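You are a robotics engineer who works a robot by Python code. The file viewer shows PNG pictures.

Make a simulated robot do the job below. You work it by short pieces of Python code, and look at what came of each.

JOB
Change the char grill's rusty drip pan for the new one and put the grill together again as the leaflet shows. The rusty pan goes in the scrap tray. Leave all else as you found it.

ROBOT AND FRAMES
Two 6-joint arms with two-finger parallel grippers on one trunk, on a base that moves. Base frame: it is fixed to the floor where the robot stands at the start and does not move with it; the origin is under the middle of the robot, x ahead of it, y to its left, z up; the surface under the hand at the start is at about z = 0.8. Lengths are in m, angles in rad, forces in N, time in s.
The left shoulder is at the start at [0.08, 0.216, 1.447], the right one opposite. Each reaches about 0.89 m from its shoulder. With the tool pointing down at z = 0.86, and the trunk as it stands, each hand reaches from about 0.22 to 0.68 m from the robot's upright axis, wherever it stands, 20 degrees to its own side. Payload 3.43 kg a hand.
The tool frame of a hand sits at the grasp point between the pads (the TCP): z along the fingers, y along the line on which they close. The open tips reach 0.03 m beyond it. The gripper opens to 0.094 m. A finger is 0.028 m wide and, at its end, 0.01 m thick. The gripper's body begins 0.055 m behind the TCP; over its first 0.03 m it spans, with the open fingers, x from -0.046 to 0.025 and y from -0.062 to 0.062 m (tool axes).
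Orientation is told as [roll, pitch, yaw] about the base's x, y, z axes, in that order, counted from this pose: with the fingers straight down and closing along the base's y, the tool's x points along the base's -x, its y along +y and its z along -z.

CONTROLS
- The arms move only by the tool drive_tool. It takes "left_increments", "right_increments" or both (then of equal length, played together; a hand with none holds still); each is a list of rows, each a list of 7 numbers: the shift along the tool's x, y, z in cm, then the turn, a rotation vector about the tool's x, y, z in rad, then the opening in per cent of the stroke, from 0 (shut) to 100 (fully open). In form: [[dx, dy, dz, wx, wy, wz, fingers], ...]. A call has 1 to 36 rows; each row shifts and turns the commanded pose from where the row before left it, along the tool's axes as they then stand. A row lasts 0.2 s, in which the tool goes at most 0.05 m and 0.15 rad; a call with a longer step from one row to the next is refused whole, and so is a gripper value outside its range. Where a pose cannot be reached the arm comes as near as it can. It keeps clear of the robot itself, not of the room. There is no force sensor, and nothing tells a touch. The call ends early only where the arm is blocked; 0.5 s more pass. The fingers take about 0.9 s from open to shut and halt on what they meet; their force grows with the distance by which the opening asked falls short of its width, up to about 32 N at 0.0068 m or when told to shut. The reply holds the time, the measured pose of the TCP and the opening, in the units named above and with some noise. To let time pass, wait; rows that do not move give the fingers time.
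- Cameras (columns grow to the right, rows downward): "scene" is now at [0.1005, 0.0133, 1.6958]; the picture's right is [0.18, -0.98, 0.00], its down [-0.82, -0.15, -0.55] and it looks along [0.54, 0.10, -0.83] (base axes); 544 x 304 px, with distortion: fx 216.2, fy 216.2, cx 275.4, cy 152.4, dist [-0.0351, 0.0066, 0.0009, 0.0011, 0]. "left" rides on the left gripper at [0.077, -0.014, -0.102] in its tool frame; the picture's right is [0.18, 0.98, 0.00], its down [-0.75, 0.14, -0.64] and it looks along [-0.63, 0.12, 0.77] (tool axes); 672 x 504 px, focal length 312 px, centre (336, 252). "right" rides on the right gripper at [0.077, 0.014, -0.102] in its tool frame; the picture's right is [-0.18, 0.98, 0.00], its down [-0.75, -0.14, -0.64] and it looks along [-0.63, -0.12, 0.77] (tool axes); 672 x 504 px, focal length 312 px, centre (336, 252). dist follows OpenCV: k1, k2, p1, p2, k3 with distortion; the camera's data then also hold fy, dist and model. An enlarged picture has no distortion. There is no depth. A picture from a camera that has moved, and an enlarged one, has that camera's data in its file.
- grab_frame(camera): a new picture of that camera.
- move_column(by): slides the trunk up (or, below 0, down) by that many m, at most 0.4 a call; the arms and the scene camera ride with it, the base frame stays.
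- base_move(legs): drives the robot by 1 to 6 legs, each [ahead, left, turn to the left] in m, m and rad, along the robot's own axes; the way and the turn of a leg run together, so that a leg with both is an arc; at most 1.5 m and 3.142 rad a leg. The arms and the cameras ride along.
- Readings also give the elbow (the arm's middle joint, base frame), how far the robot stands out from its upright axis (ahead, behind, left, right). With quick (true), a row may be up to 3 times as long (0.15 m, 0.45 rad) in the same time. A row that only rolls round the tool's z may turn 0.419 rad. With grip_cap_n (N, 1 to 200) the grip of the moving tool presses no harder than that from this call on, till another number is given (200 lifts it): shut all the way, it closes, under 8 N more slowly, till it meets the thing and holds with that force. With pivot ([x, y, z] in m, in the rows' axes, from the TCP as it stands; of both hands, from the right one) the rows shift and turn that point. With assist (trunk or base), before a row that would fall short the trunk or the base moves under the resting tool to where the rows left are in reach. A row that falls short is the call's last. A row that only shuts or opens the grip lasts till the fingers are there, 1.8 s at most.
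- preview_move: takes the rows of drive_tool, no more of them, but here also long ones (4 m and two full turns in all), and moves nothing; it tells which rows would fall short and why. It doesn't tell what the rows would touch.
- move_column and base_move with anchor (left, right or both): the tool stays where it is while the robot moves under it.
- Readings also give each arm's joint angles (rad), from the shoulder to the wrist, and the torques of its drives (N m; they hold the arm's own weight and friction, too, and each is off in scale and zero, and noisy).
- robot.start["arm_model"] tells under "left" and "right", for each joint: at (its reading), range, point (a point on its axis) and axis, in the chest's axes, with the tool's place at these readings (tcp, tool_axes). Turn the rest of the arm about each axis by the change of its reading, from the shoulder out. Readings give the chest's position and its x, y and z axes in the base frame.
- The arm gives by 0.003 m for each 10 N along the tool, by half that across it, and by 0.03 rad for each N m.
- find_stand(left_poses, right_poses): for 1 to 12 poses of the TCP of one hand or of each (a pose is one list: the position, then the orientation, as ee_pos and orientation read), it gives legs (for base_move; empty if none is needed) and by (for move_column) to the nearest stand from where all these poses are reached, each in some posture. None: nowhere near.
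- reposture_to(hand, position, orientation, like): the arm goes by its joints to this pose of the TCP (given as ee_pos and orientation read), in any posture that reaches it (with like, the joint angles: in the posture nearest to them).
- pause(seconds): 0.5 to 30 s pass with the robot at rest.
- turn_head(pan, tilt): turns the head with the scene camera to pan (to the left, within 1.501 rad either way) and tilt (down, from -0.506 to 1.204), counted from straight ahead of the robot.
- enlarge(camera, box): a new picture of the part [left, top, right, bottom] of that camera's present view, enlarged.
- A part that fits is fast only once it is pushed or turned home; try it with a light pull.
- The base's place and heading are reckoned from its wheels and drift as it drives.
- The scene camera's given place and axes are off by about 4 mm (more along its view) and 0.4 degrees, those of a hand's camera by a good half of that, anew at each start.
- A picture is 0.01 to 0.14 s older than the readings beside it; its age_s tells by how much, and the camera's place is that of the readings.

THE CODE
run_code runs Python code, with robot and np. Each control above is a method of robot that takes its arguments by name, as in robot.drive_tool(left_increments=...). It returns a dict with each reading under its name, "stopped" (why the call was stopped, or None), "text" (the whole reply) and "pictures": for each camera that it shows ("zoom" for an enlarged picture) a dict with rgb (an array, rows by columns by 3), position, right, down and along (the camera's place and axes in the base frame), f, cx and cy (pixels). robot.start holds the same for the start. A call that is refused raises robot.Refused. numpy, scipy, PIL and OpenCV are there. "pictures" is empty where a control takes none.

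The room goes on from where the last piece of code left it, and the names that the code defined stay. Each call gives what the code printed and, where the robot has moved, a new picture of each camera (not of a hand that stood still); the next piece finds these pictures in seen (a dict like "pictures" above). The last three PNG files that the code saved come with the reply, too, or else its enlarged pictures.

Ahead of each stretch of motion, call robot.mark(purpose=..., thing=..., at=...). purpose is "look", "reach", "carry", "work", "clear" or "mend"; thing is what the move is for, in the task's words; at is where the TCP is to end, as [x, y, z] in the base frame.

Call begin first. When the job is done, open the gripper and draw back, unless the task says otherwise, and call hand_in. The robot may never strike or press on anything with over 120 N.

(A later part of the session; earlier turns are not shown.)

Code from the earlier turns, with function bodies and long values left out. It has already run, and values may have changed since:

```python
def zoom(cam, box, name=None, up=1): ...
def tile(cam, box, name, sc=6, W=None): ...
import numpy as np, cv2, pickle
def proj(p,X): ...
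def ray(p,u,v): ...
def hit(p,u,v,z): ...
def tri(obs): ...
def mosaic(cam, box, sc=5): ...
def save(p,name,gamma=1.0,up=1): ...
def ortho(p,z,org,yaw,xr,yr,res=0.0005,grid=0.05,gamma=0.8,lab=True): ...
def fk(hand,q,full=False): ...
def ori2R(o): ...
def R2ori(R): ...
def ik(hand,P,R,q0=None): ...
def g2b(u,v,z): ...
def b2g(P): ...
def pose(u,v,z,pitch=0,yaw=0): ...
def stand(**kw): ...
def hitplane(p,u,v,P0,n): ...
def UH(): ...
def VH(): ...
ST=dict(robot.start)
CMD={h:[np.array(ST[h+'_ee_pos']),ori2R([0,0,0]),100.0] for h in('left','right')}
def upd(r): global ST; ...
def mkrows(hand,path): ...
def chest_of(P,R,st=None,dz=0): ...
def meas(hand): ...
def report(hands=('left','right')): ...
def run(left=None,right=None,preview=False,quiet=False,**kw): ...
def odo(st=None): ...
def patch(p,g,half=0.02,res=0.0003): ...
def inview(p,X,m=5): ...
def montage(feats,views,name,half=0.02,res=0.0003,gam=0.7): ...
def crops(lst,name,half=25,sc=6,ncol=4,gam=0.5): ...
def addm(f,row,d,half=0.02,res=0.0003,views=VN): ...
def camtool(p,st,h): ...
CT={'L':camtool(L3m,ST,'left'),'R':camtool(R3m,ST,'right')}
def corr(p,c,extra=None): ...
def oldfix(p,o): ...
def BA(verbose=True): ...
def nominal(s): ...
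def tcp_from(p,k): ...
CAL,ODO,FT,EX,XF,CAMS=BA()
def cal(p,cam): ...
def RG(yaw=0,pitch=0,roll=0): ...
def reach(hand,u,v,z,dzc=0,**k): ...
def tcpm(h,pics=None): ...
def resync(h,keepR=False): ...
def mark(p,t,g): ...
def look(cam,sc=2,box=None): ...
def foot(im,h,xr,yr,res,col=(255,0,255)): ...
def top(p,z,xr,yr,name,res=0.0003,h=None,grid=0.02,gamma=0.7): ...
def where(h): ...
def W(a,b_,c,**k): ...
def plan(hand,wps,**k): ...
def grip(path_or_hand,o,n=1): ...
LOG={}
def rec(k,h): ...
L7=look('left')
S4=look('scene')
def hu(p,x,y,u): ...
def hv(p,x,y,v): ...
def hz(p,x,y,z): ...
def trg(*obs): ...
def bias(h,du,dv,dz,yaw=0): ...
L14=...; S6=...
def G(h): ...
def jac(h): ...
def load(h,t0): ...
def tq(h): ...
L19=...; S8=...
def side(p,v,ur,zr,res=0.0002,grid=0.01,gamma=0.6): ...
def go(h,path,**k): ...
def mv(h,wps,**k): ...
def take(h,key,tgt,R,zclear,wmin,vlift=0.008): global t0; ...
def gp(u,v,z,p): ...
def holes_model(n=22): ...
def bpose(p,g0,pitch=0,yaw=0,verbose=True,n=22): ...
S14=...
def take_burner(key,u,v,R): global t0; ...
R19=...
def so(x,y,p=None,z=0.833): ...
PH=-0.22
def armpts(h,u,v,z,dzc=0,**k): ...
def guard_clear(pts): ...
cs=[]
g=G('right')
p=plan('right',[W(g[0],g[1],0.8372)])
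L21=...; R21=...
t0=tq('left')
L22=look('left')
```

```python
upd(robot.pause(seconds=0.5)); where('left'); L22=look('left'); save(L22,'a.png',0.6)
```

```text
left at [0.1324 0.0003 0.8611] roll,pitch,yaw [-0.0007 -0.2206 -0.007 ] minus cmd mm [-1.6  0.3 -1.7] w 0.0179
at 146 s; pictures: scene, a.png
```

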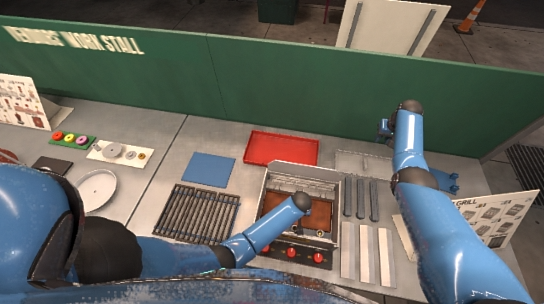

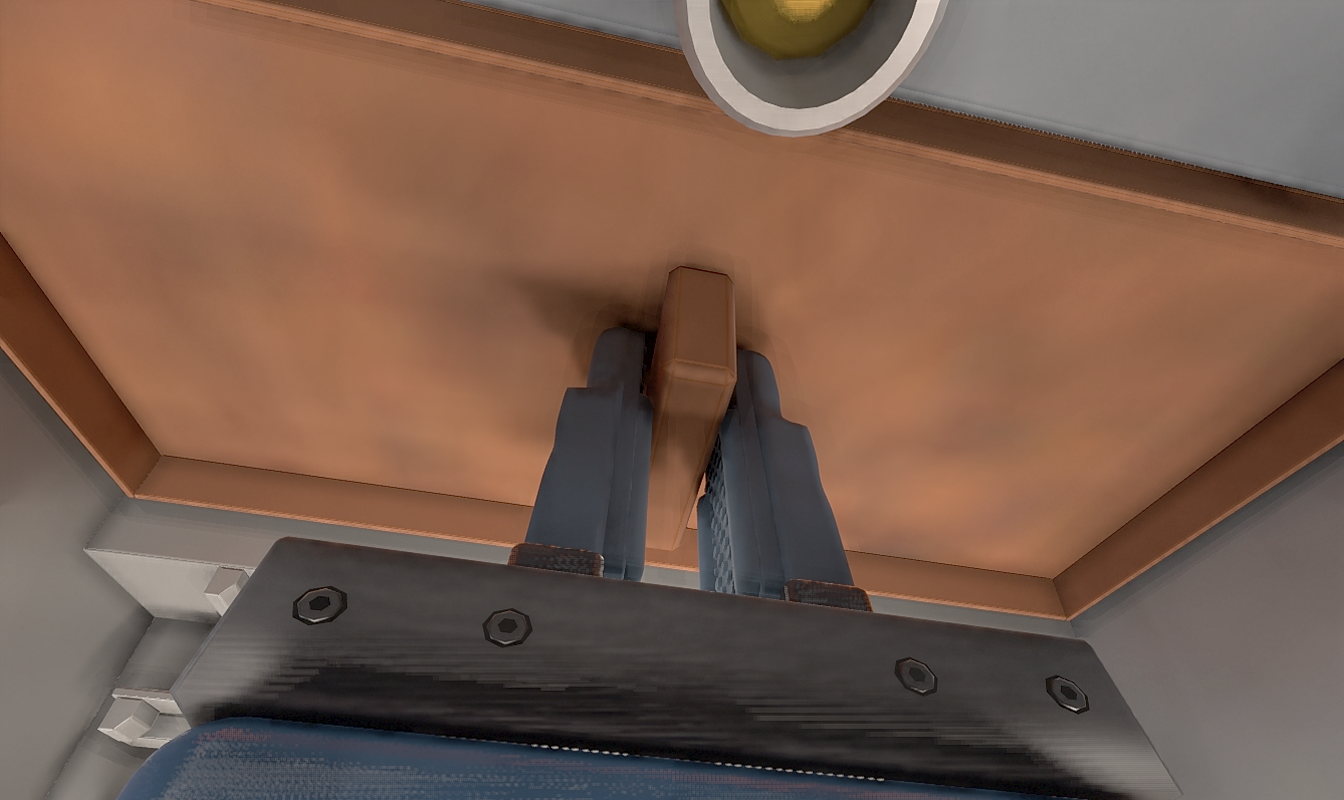

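```python
q=corr(CT['L'],CAL['L'])
for px in [(548.7,378.3),(557,381),(561,387),(560.5,397)]:
    print(px,hitplane(q,*px,np.array([0.0136,0,0]),np.array([1.,0,0]))+[0,0.054/2,0])
print('handle top near',trg((L21,703,257),(L22,699,371)),'base near',trg((L21,705,180),(L22,700,269)),'far top',trg((L21,661,440),(L22,661,546)))
print('rim RR',trg((L21,183,407),(L22,132,497),(R19,140,598)),'rim RL',trg((L21,1038,538),(L22,1068,619)))
print('floor RR',trg((L21,205,373),(L22,161,456),(R19,163,570)))
print('handle w/ scene',trg(so(570,541),(L21,703,257),(L22,699,371),(R19,324,368)))
```

```text
(548.7, 378.3) [ 0.0136 -0.0004  0.003 ]
(557, 381) [0.0136 0.0012 0.0025]
(561, 387) [0.0136 0.0022 0.0005]
(560.5, 397) [ 0.0136  0.0026 -0.003 ]
handle top near (array([0.1117, 0.0006, 0.8565]), array([0.4, 0.4])) base near (array([0.1102, 0.0002, 0.8257]), array([0.2, 0.2])) far top (array([0.1649, 0.0015, 0.8606]), array([1.1, 1.1]))
rim RR (array([ 0.199 , -0.143 ,  0.8449]), array([1. , 0.4, 0.6])) rim RL (array([0.2052, 0.1493, 0.8417]), array([0.3, 0.3]))
floor RR (array([ 0.199 , -0.1435,  0.8291]), array([1.4, 0. , 1.4]))
handle w/ scene (array([0.1101, 0.0005, 0.8571]), array([0.6, 1.2, 0.9, 1.8]))
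at 146 s; pictures: none, as the robot has not moved
```

```python
mark('mend','rusty drip pan',(0.1355,0,0.8665))
p=grip('left',26,2); st=p[-1]; p2=plan('left',[W(0.1368,0.0,0.8678,R=RG(0.001,PH-0.001),v=0.005)],start=st)
go('left',p+p2); t0=tq('left')
go('left',grip('left',0,2)); rec('pan_in','left'); L22=look('left'); LOG['pan_in']['pic']=L22; save(L22,'a.png',0.7)
if 0.010<ST['left_width']<0.0155:
    mark('carry','rusty drip pan',(0.42,0.14,0.847))
    mv('left',[W(0.1368,0,0.875,v=0.0035,b=0),W(0.1355,0,0.905,v=0.008,b=0),W(0.1355,0,0.99,v=0.02)],acc=0.007); load('left',t0)
    L23=look('left'); save(L23,'b.png',0.7); save(look('scene'),'c.png',0.7)
```

```text
left at [0.1368 0.0001 0.8668] roll,pitch,yaw [-0.0003 -0.2219  0.0022] minus cmd mm [-0.   0.1 -1. ] w 0.024
  t 148.0 stopped None tq [ 1.03 10.94  2.17  5.81 -0.23  0.2  -0.08]
left at [0.1363 0.0003 0.8671] roll,pitch,yaw [ 0.0004 -0.2202  0.0034] minus cmd mm [-0.5  0.3 -0.7] w 0.0139
  t 148.9 stopped None tq [0.01 8.61 2.12 5.35 0.16 0.09 0.03]
left at [0.1332 0.0011 0.9895] roll,pitch,yaw [ 0.0006 -0.2205  0.003 ] minus cmd mm [-2.3  1.1 -0.5] w 0.0139
  t 151.9 stopped None tq [ 0.84 12.64  2.09  7.53 -0.38  0.48 -0.03]
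  load [-1.03  0.07  4.42 -0.08 -0.32  0.03] fz only 4.4 dtq [-0.19  1.7   1.72 -0.15  0.28  0.05]
at 152 s; pictures: scene, left, a.png, b.png, c.png
```

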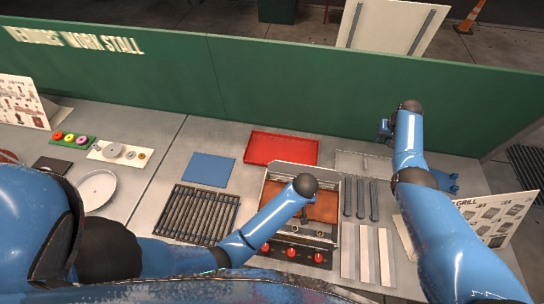

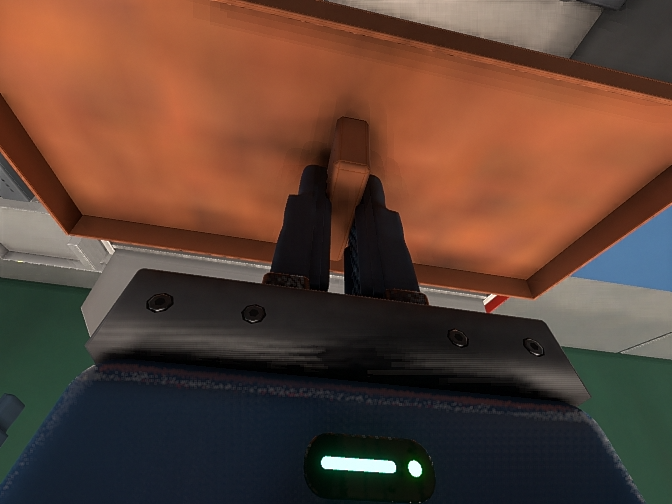

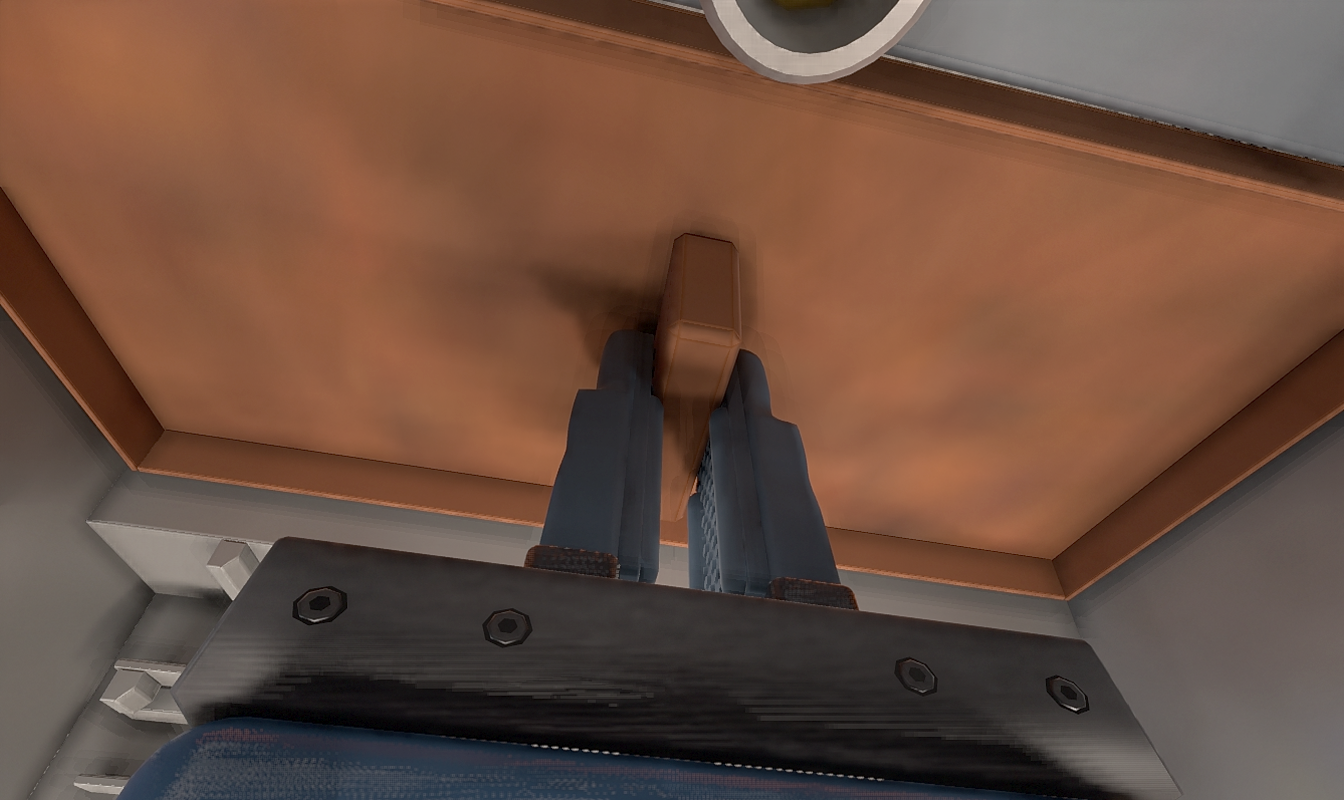

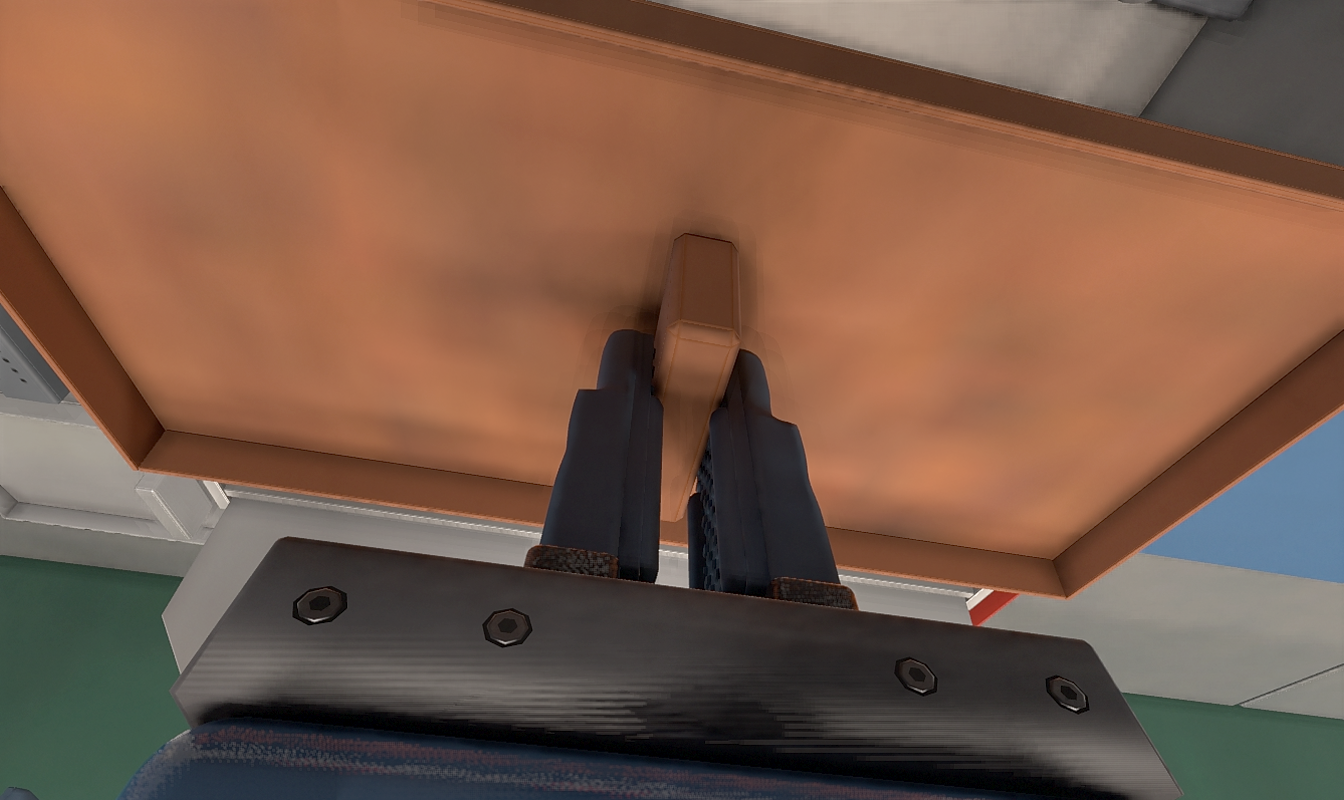

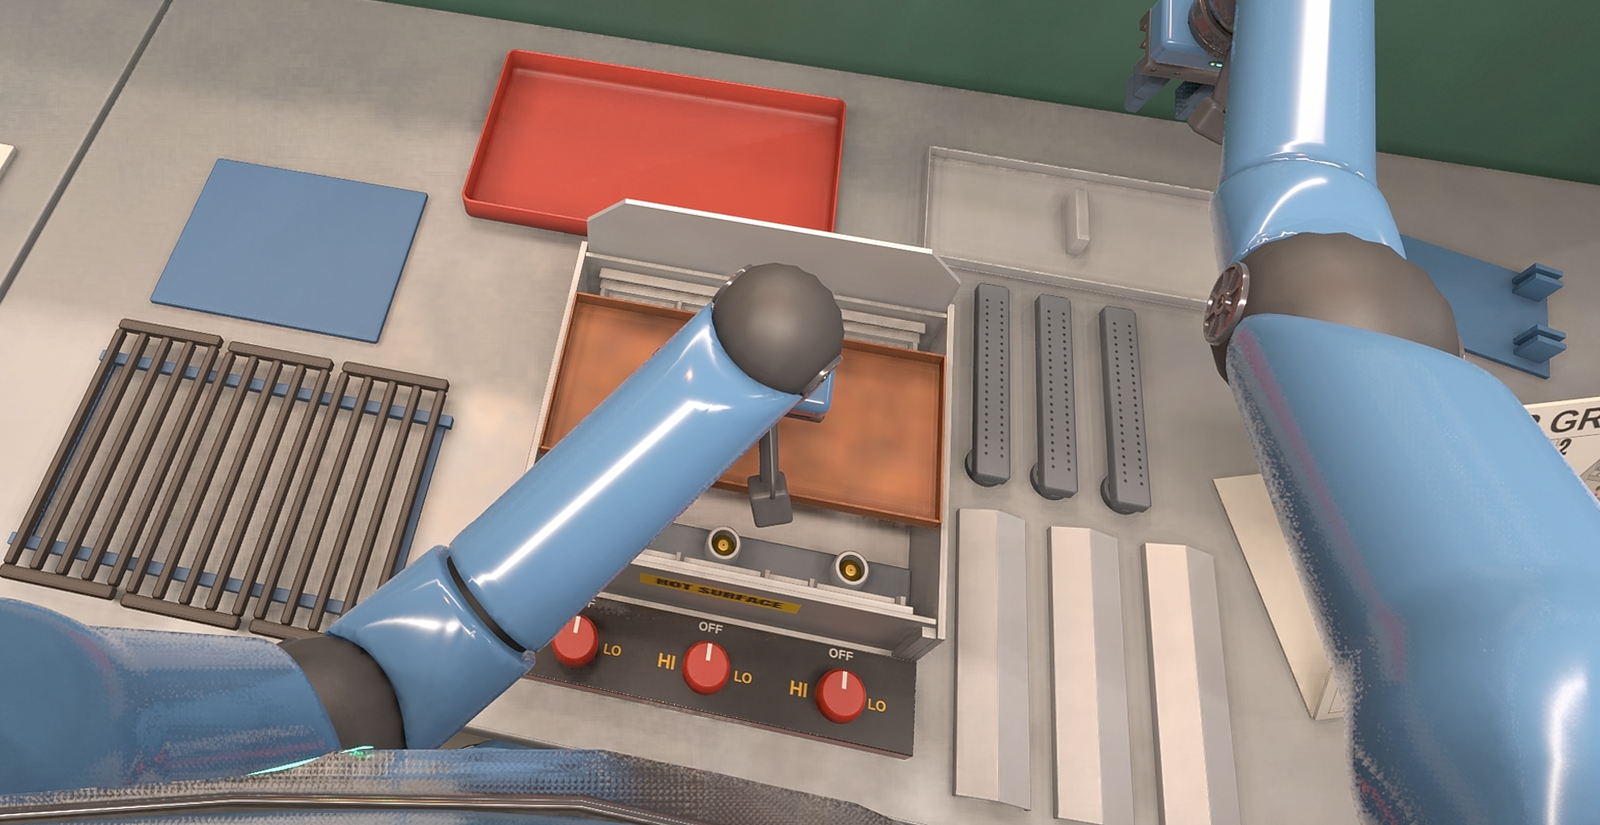

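```python
p=plan('left',[W(0.145,0.03,1.088,R=RG(0,PH-0.003),v=0.035,b=0.035),W(0.36,0.13,1.088,b=0.03),W(0.42,0.138,1.0,R=RG(0,PH-0.001),v=0.035)],acc=0.012)
print(np.array([b2g(x[0]) for x in p]))
r=go('left',p,preview=True)
for d in(-0.112,-0.115,-0.118):
    e,q,pts=armpts('left',0.42,0.138,0.846,dzc=d,pitch=PH); print(d,'err',round(e*1000,1),'elb',round(q[3],2),'clear',round(guard_clear(pts),3))
```

```text
[[0.1369 0.0043 1.004 ]
 [0.1392 0.0117 1.0282]
 [0.1424 0.0213 1.0592]
 [0.1537 0.0322 1.081 ]
 [0.1832 0.0478 1.088 ]
 [0.2217 0.0657 1.088 ]
 [0.2601 0.0835 1.088 ]
 [0.2985 0.1014 1.088 ]
 [0.3367 0.1191 1.0879]
 [0.3645 0.1296 1.077 ]
 [0.3841 0.1332 1.0526]
 [0.4017 0.1356 1.0269]
 [0.4138 0.1372 1.009 ]
 [0.42   0.138  1.    ]]
14 rows: every row is in reach
-0.112 err 0.0 elb 0.36 clear 0.068
-0.115 err 0.0 elb 0.41 clear 0.065
-0.118 err 0.0 elb 0.45 clear 0.063
at 152 s; pictures: scene
```

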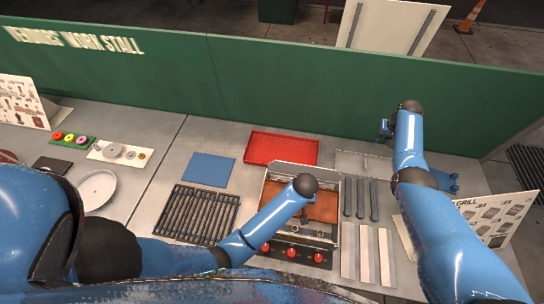

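```python
def column(by):
    z0=ST['chest position'][2]; upd(robot.move_column(by=by))
    for h in CMD: CMD[h][0]=CMD[h][0]+[0,0,by]
    print('column',ST['chest position'][2]-z0,ST['stopped'],ST['trunk travel left (down, up)'],ST['time_s']); where('left'); where('right')
go('left',p)
if ST['left_width']>0.01 and not ST['stopped']:
    column(-0.114)
    L24=look('left'); save(L24,'a.png',0.7)
    S17=look('scene',box=[140,100,470,285]); save(S17,'b.png',0.7)
    R22=look('right'); save(R22,'c.png',0.7)
```

```text
left at [0.4213 0.1383 0.9993] roll,pitch,yaw [ 0.0006 -0.2203  0.0027] minus cmd mm [ 1.3  0.3 -0.7] w 0.0139
  t 155.2 stopped None tq [ 0.32 24.13  2.11  7.89 -0.21  0.43  0.01]
column -0.11410000000000009 None [-0.718, 0.122] 157.1
left at [0.4191 0.1385 0.8868] roll,pitch,yaw [-0.     -0.2203  0.0037] minus cmd mm [-0.9  0.5  0.8] w 0.0139
right at [ 0.4415 -0.3056  0.9289] roll,pitch,yaw [ 0.0019 -0.2186 -0.0078] minus cmd mm [0.5 1.4 2.9] w 0.0308
at 157 s; pictures: scene, right, left, a.png, b.png, c.png
```

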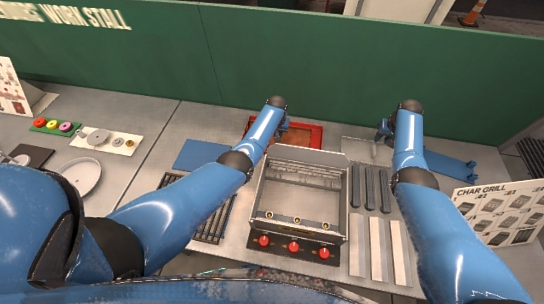

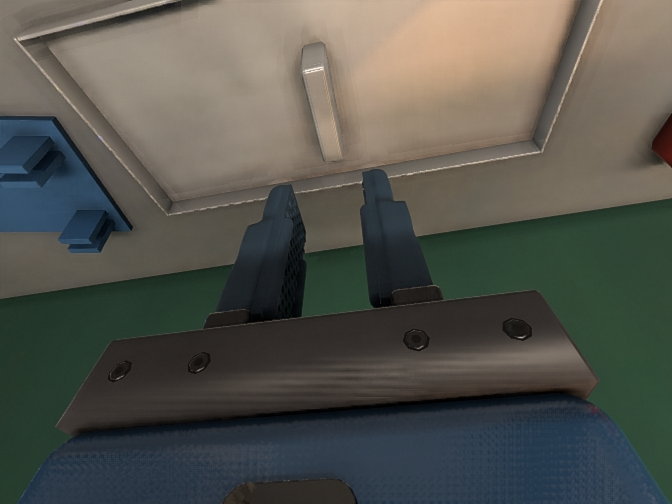

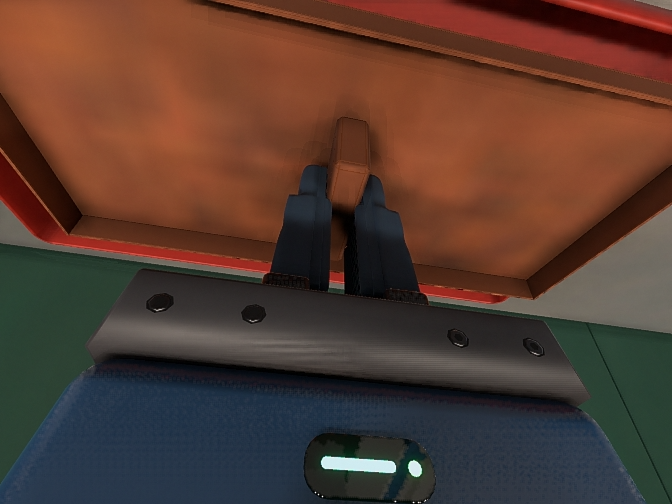

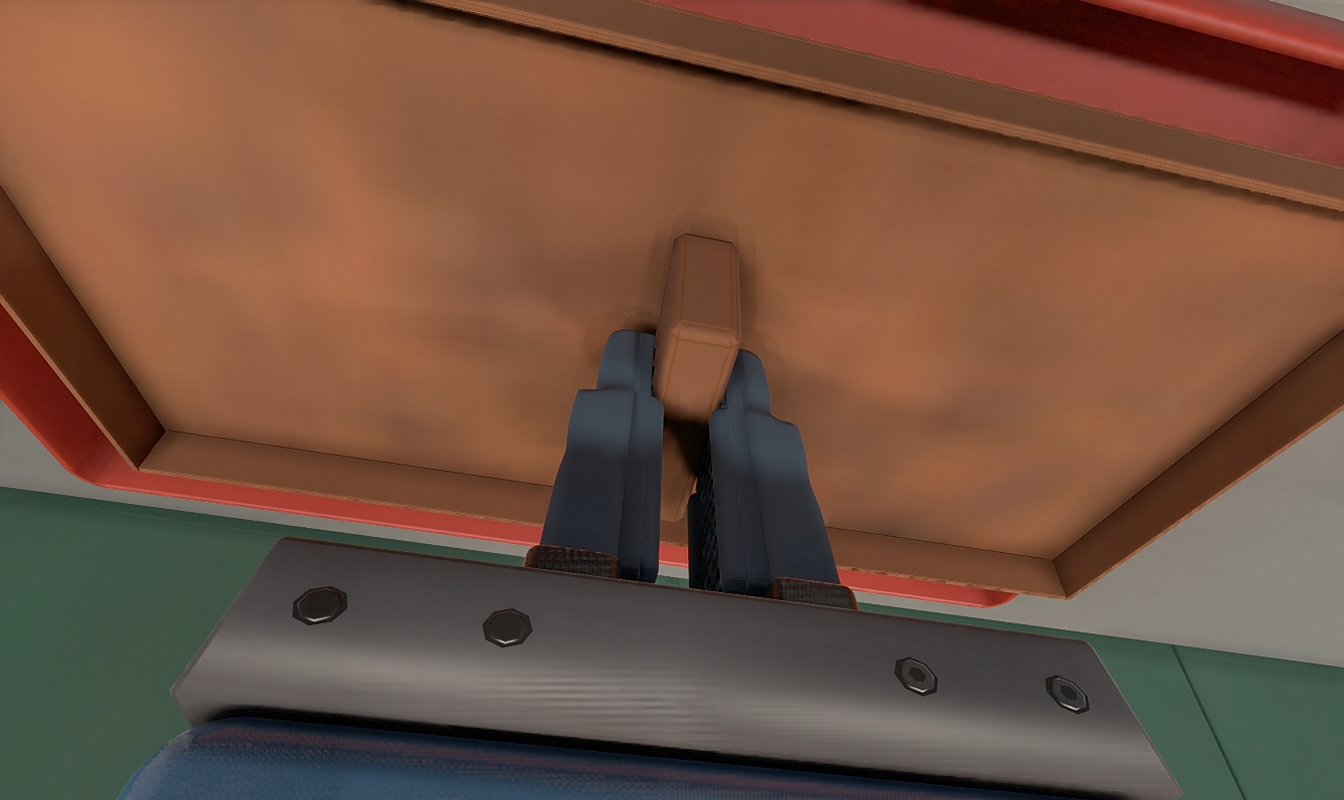

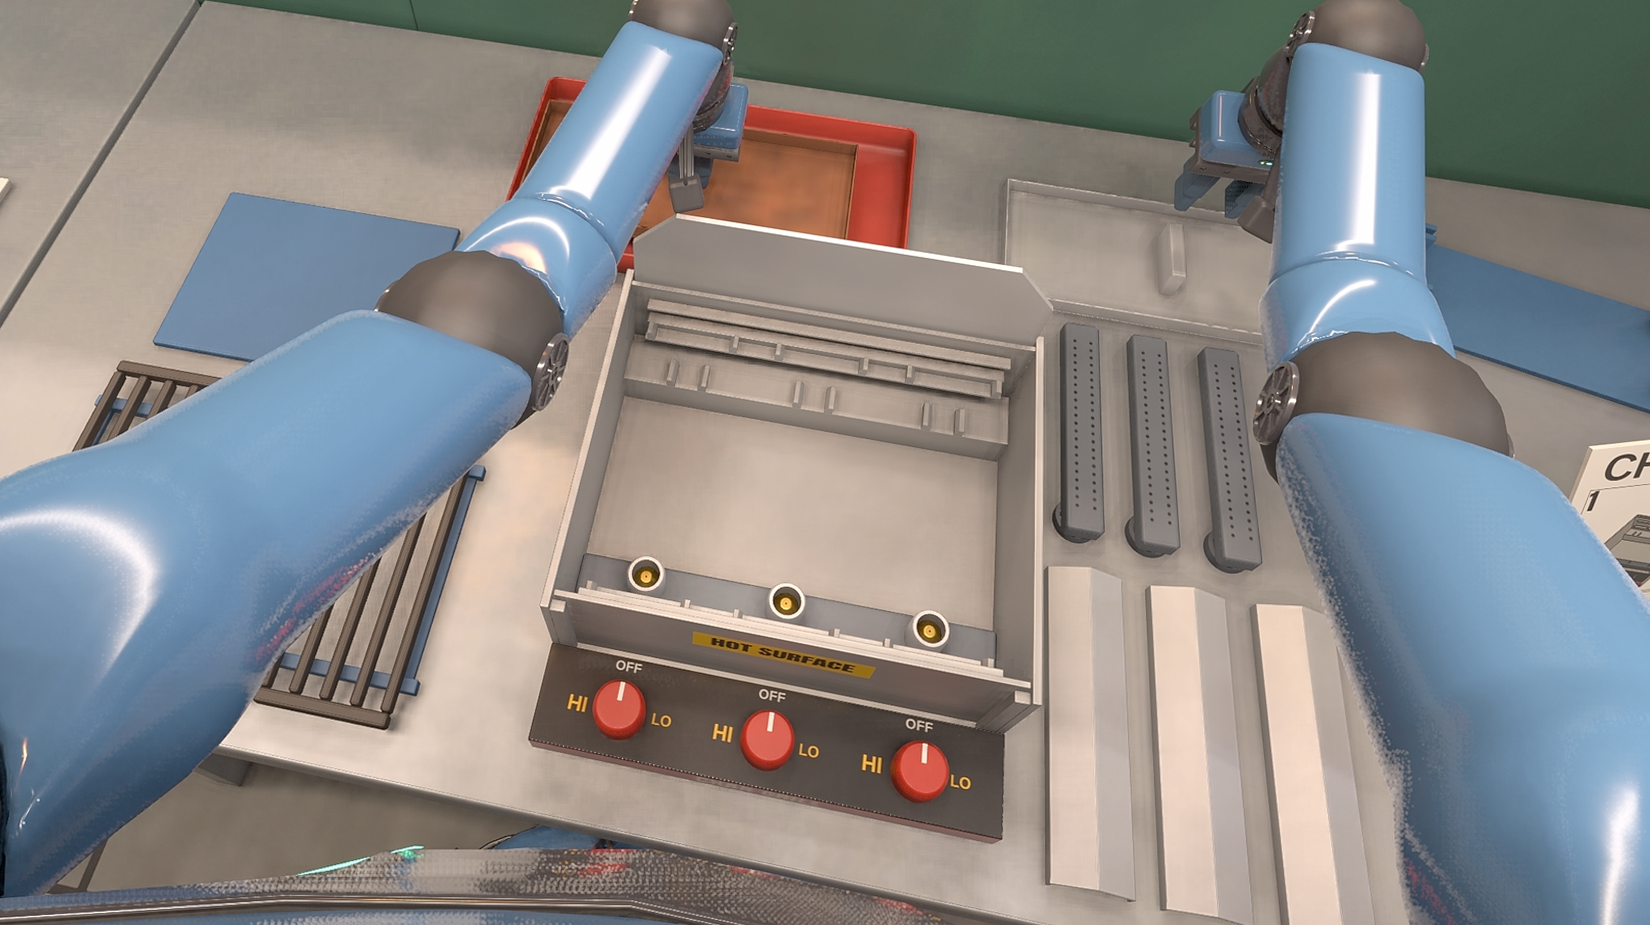

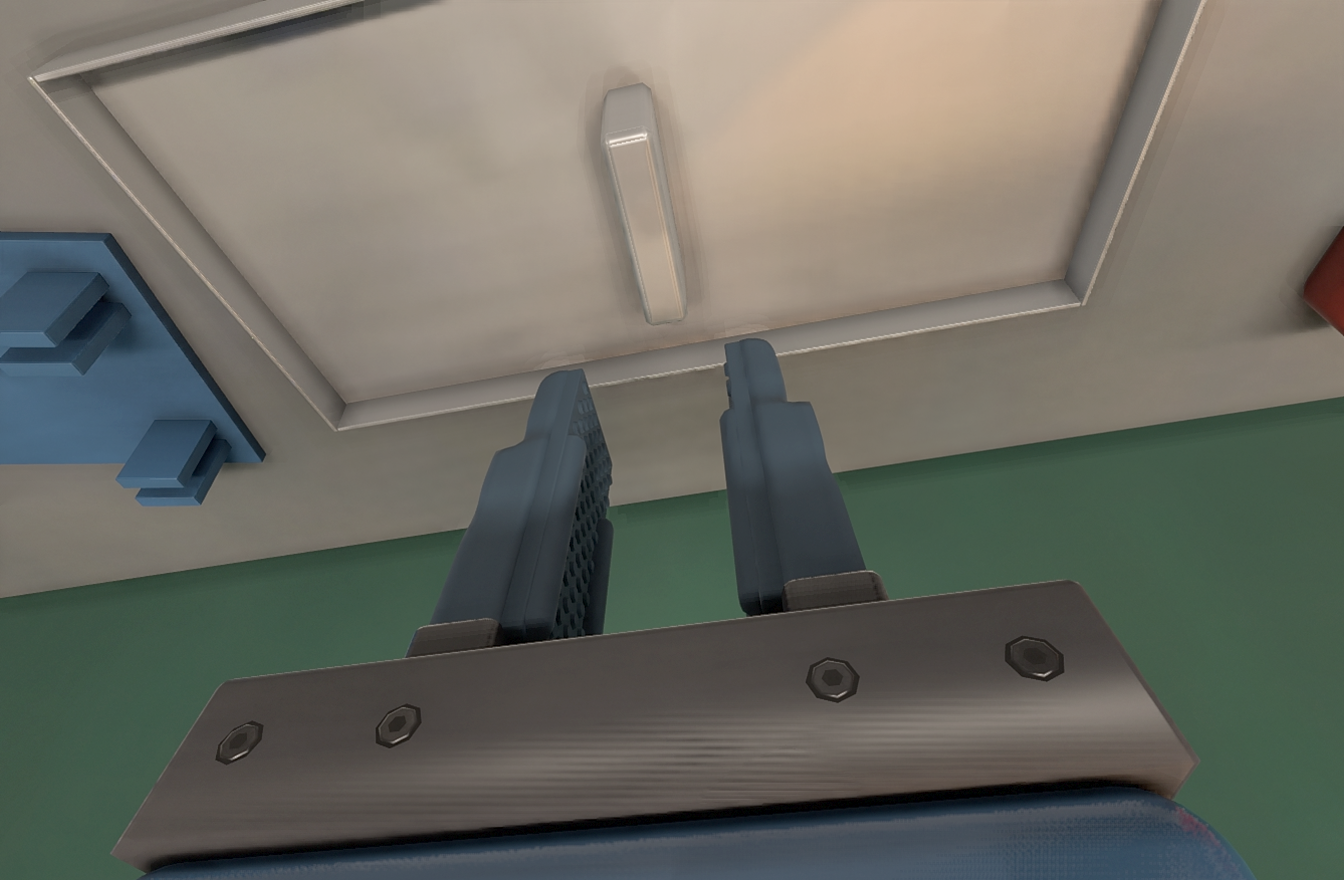

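```python
print('tray front rim',hz(L24,1250,30,0.836),'far-left corner',hz(L24,1005,603,0.836),'pan front rim',hz(L24,1100,108,0.861))
t1=tq('left')
p=plan('left',[W(0.4205,0.137,0.858,v=0.015,b=0),W(0.4205,0.137,0.8485,v=0.005)],vend=0.003)
go('left',p,preview=True); go('left',p); load('left',t1)
L25=look('left'); save(L25,'a.png',0.7)
```

```text
tray front rim [0.3406 0.2238 0.836 ] far-left corner [0.5326 0.3029 0.836 ] pan front rim [0.3501 0.1921 0.861 ]
5 rows: every row is in reach
left at [0.4209 0.1377 0.8489] roll,pitch,yaw [ 0.0004 -0.2213  0.0032] minus cmd mm [0.4 0.7 0.4] w 0.0139
  t 158.5 stopped None tq [ 0.98 24.86  2.19  7.2  -0.18  0.41 -0.04]
  load [-6.6   2.04  3.34 -0.44 -1.02 -0.15] fz only -0.6 dtq [ 0.43 -0.48 -0.04  0.04 -0.14 -0.05]
at 158 s; pictures: scene, left, a.png
```

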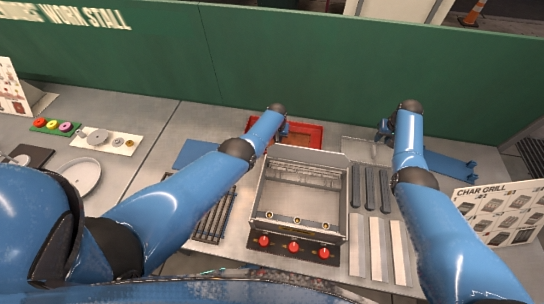

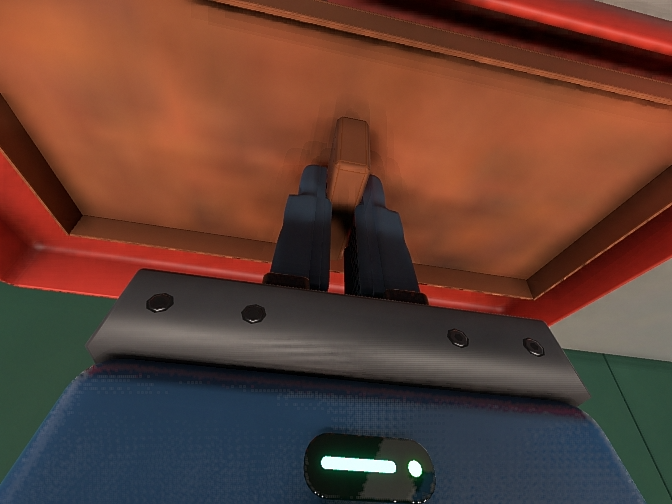

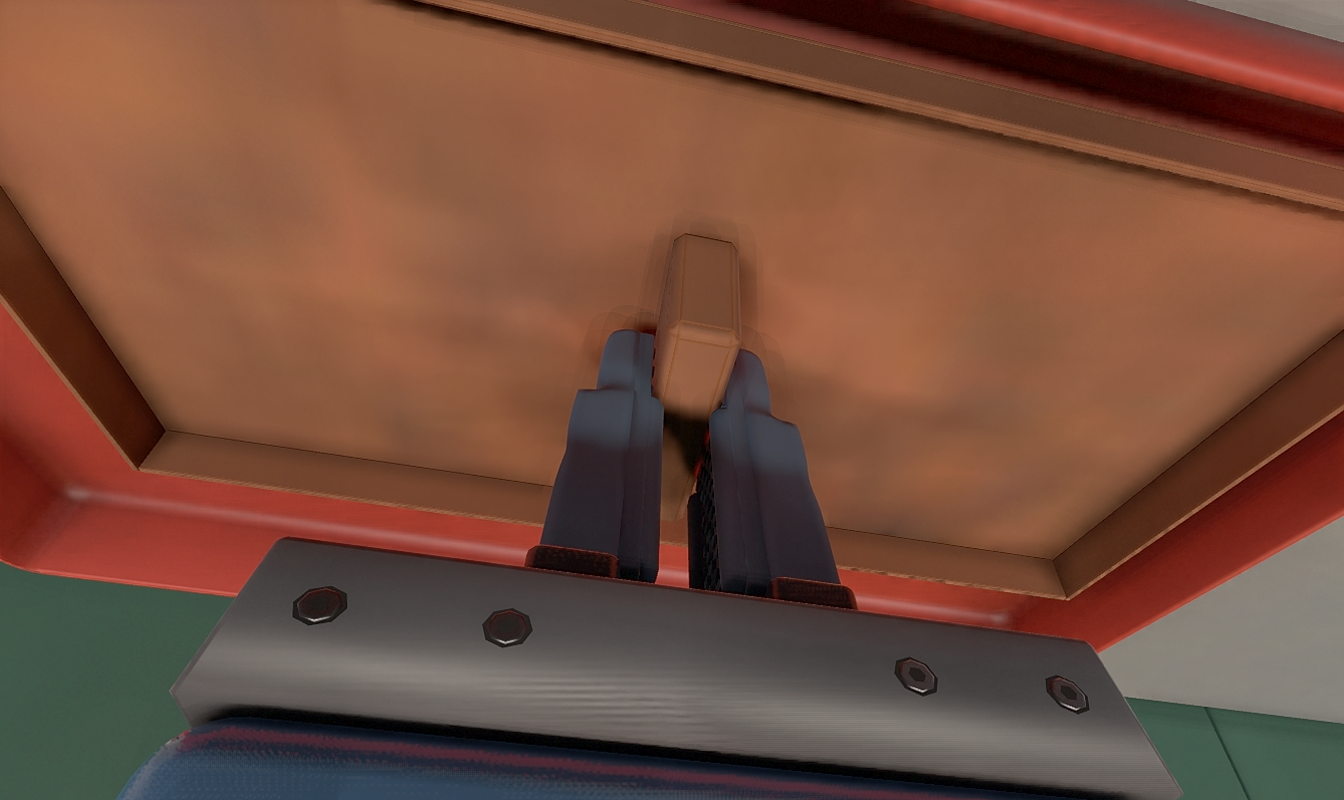

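```python
p=plan('left',[W(0.4205,0.137,0.846,v=0.003)]); go('left',p); load('left',t1)
mark('clear','rusty drip pan',(0.32,0.33,0.98))
go('left',grip('left',33,2)); L26=look('left'); save(L26,'a.png',0.7)
def s14(x,y): return (S14,*gp(0.55-y*0.0006,-0.1-x*0.0006,0.828,S14))
print('RL',trg((R21,979,163),(R22,1084,304),s14(94,82)))
print('RR',trg((R21,401,277),(R22,337,430),s14(582,87)))
print('FR',trg((R22,30,77),s14(581,301)))
print('handle near top',trg((R21,631,8),(R22,628,139),s14(347,218)),'far',trg((R21,660,166),(R22,666,321),s14(348,125)))
top(R22,0.833,(0.36,0.54),(-0.47,-0.14),'b.png',res=0.0003,h='right'); top(R22,0.818,(0.36,0.54),(-0.47,-0.14),'c.png',res=0.0003)
```

```text
left at [0.421  0.1373 0.8478] roll,pitch,yaw [-0.0005 -0.2213  0.0035] minus cmd mm [0.5 0.3 1.8] w 0.0139
  t 158.9 stopped None tq [ 0.51 23.38  2.24  6.69 -0.33  0.47 -0.02]
  load [-12.28   2.17   3.94  -0.31  -2.22  -0.1 ] fz only -2.8 dtq [-0.04 -1.96 -0.55 -0.11 -0.08 -0.03]
left at [0.4203 0.1369 0.8456] roll,pitch,yaw [-0.0021 -0.221   0.0024] minus cmd mm [-0.2 -0.1 -0.4] w 0.0308
  t 160.1 stopped None tq [ 0.67 22.19  2.13  5.97 -0.16  0.31 -0.04]
RL (array([ 0.5084, -0.1583,  0.8184]), array([0.9, 0.8, 0.4]))
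RR (array([ 0.5043, -0.4522,  0.819 ]), array([2.1, 0.6, 1.5]))
FR (array([ 0.375 , -0.4534,  0.8178]), array([0.6, 0.6]))
handle near top (array([ 0.4131, -0.3044,  0.8376]), array([1.3, 1. , 0.3])) far (array([ 0.4703, -0.3058,  0.8354]), array([1.6, 1.2, 0.6]))
at 160 s; pictures: scene, left, a.png, b.png, c.png
```

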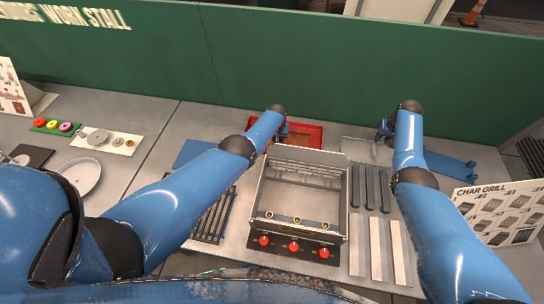

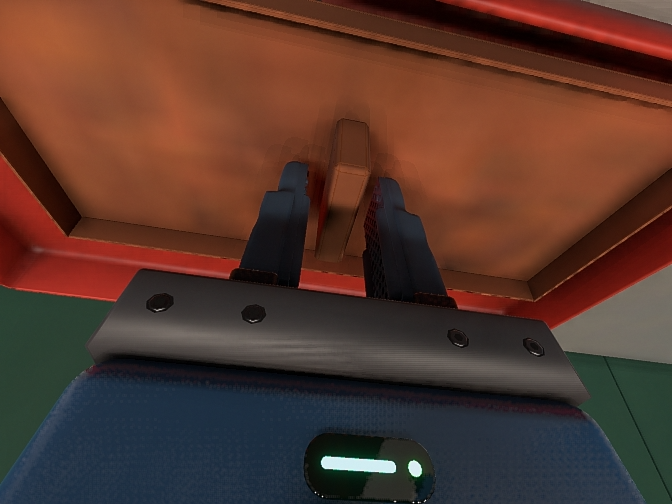

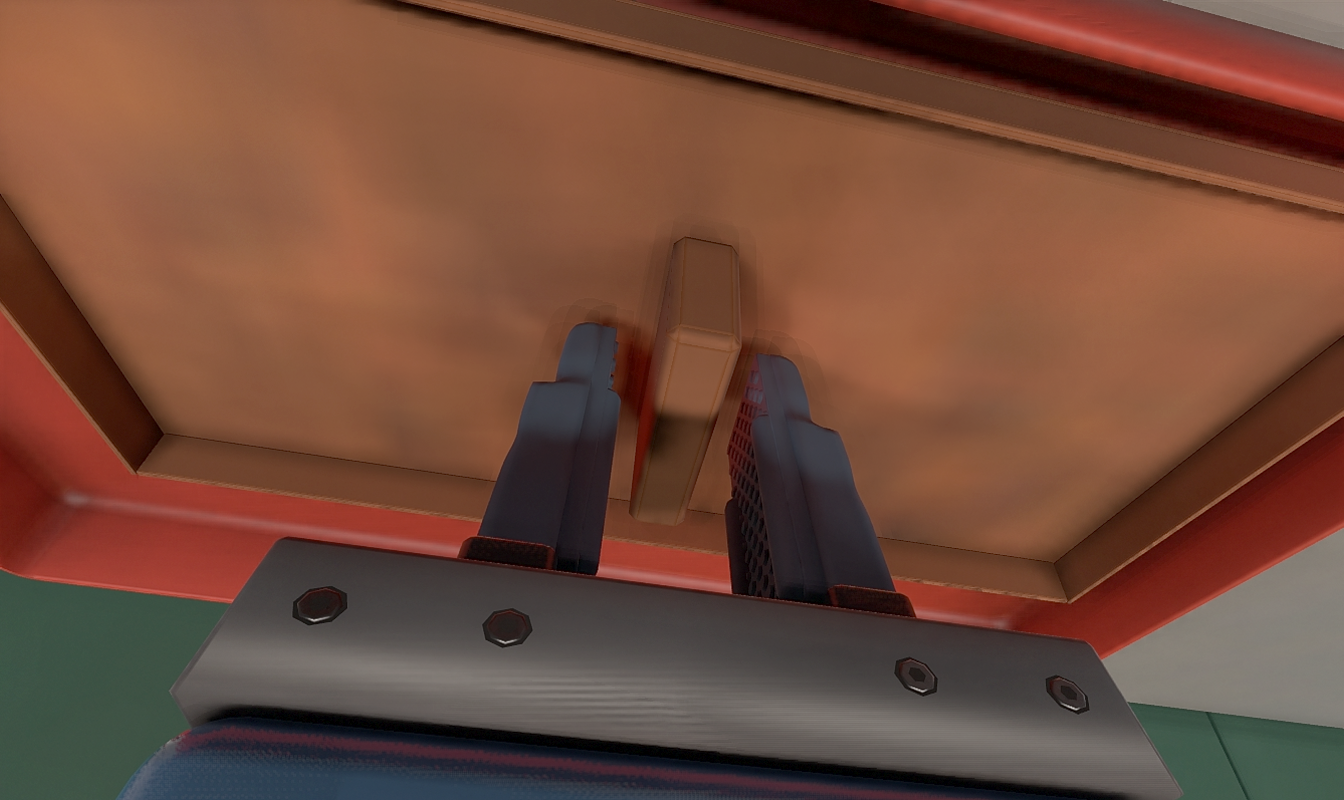

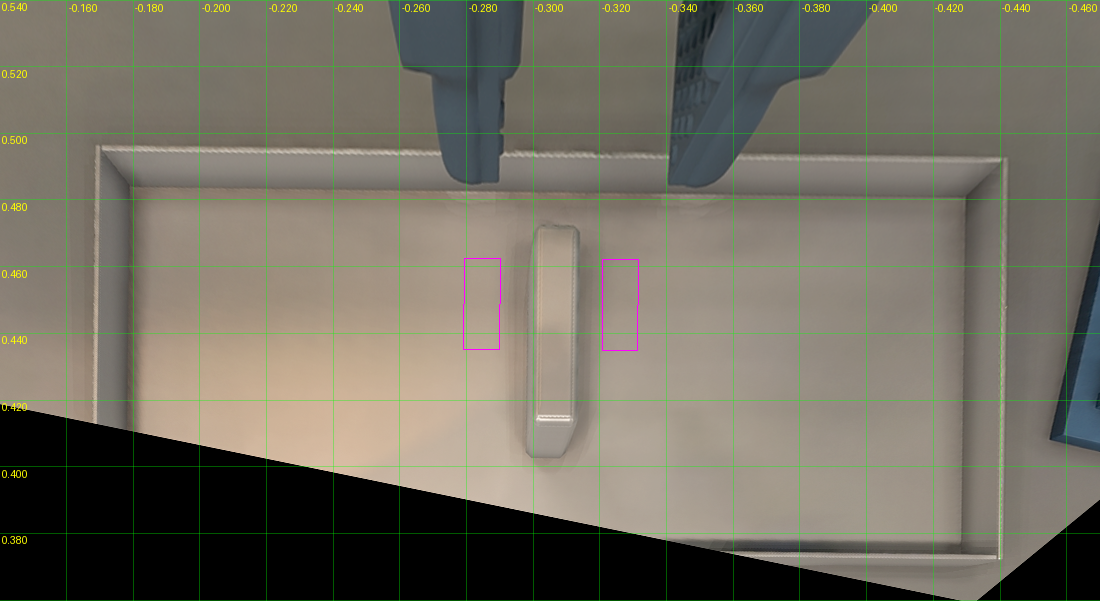

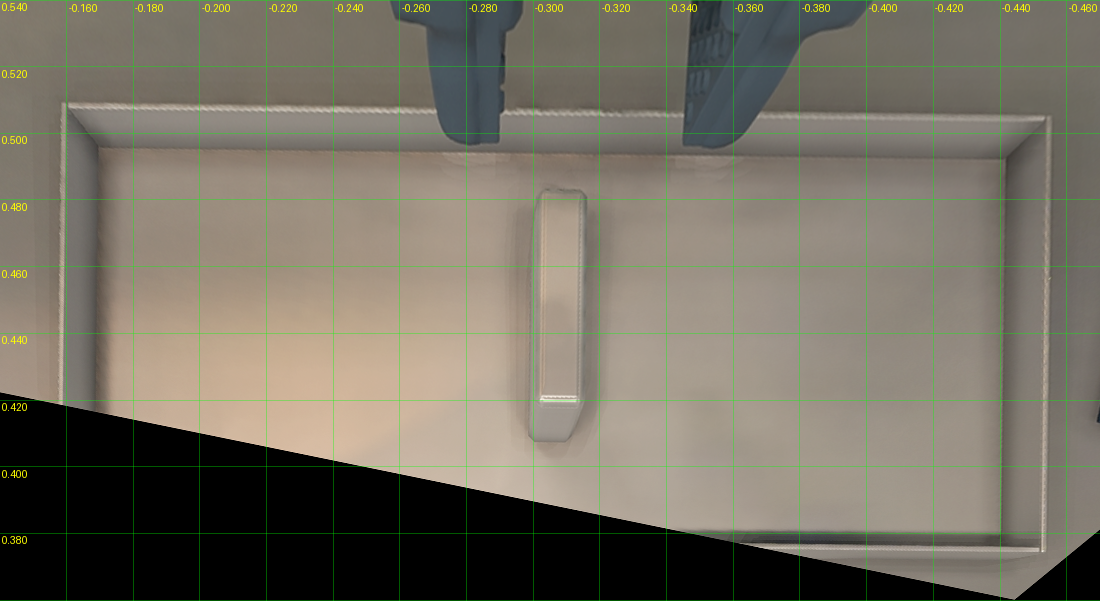

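```python
pl=plan('left',[W(0.418,0.137,0.90,v=0.025,b=0.02),W(0.39,0.27,0.95,b=0.05),W(0.27,0.35,0.96,o=62.5)])
pr=plan('right',[W(0.439,-0.3072,0.922,R=RG(-0.012,PH-0.001,-0.002),v=0.005)])
run(pl,pr,preview=True); run(pl,pr); 
mark('reach','new drip pan',(0.4395,-0.3062,0.845))
if not ST['stopped']:
    column(-0.048)
    R23=look('right'); top(R23,0.8345,(0.36,0.54),(-0.47,-0.14),'b.png',res=0.0003,h='right'); save(R23,'a.png',0.7)
```

```text
11 rows: every row is in reach
left g [0.2699 0.3513 0.9591] err mm(u,v,z) [-0.1  1.3 -0.9] rot err [-0.002  -0.0039  0.0021] w 0.0589
right g [ 0.4394 -0.3067  0.9235] err mm(u,v,z) [0.4 0.5 1.5] rot err [0.0029 0.0059 0.0063] w 0.0308
t 162.9 chest z 1.3858 stopped None
column -0.045499999999999874 None [-0.67, 0.17] 164.1
left at [0.2701 0.3508 0.9121] roll,pitch,yaw [-0.0023 -0.2239  0.0009] minus cmd mm [0.1 0.8 0.1] w 0.0589
right at [ 0.4396 -0.3071  0.8771] roll,pitch,yaw [-0.0022 -0.2243 -0.0081] minus cmd mm [0.6 0.1 3.1] w 0.0308
at 164 s; pictures: scene, right, left, b.png, a.png
```

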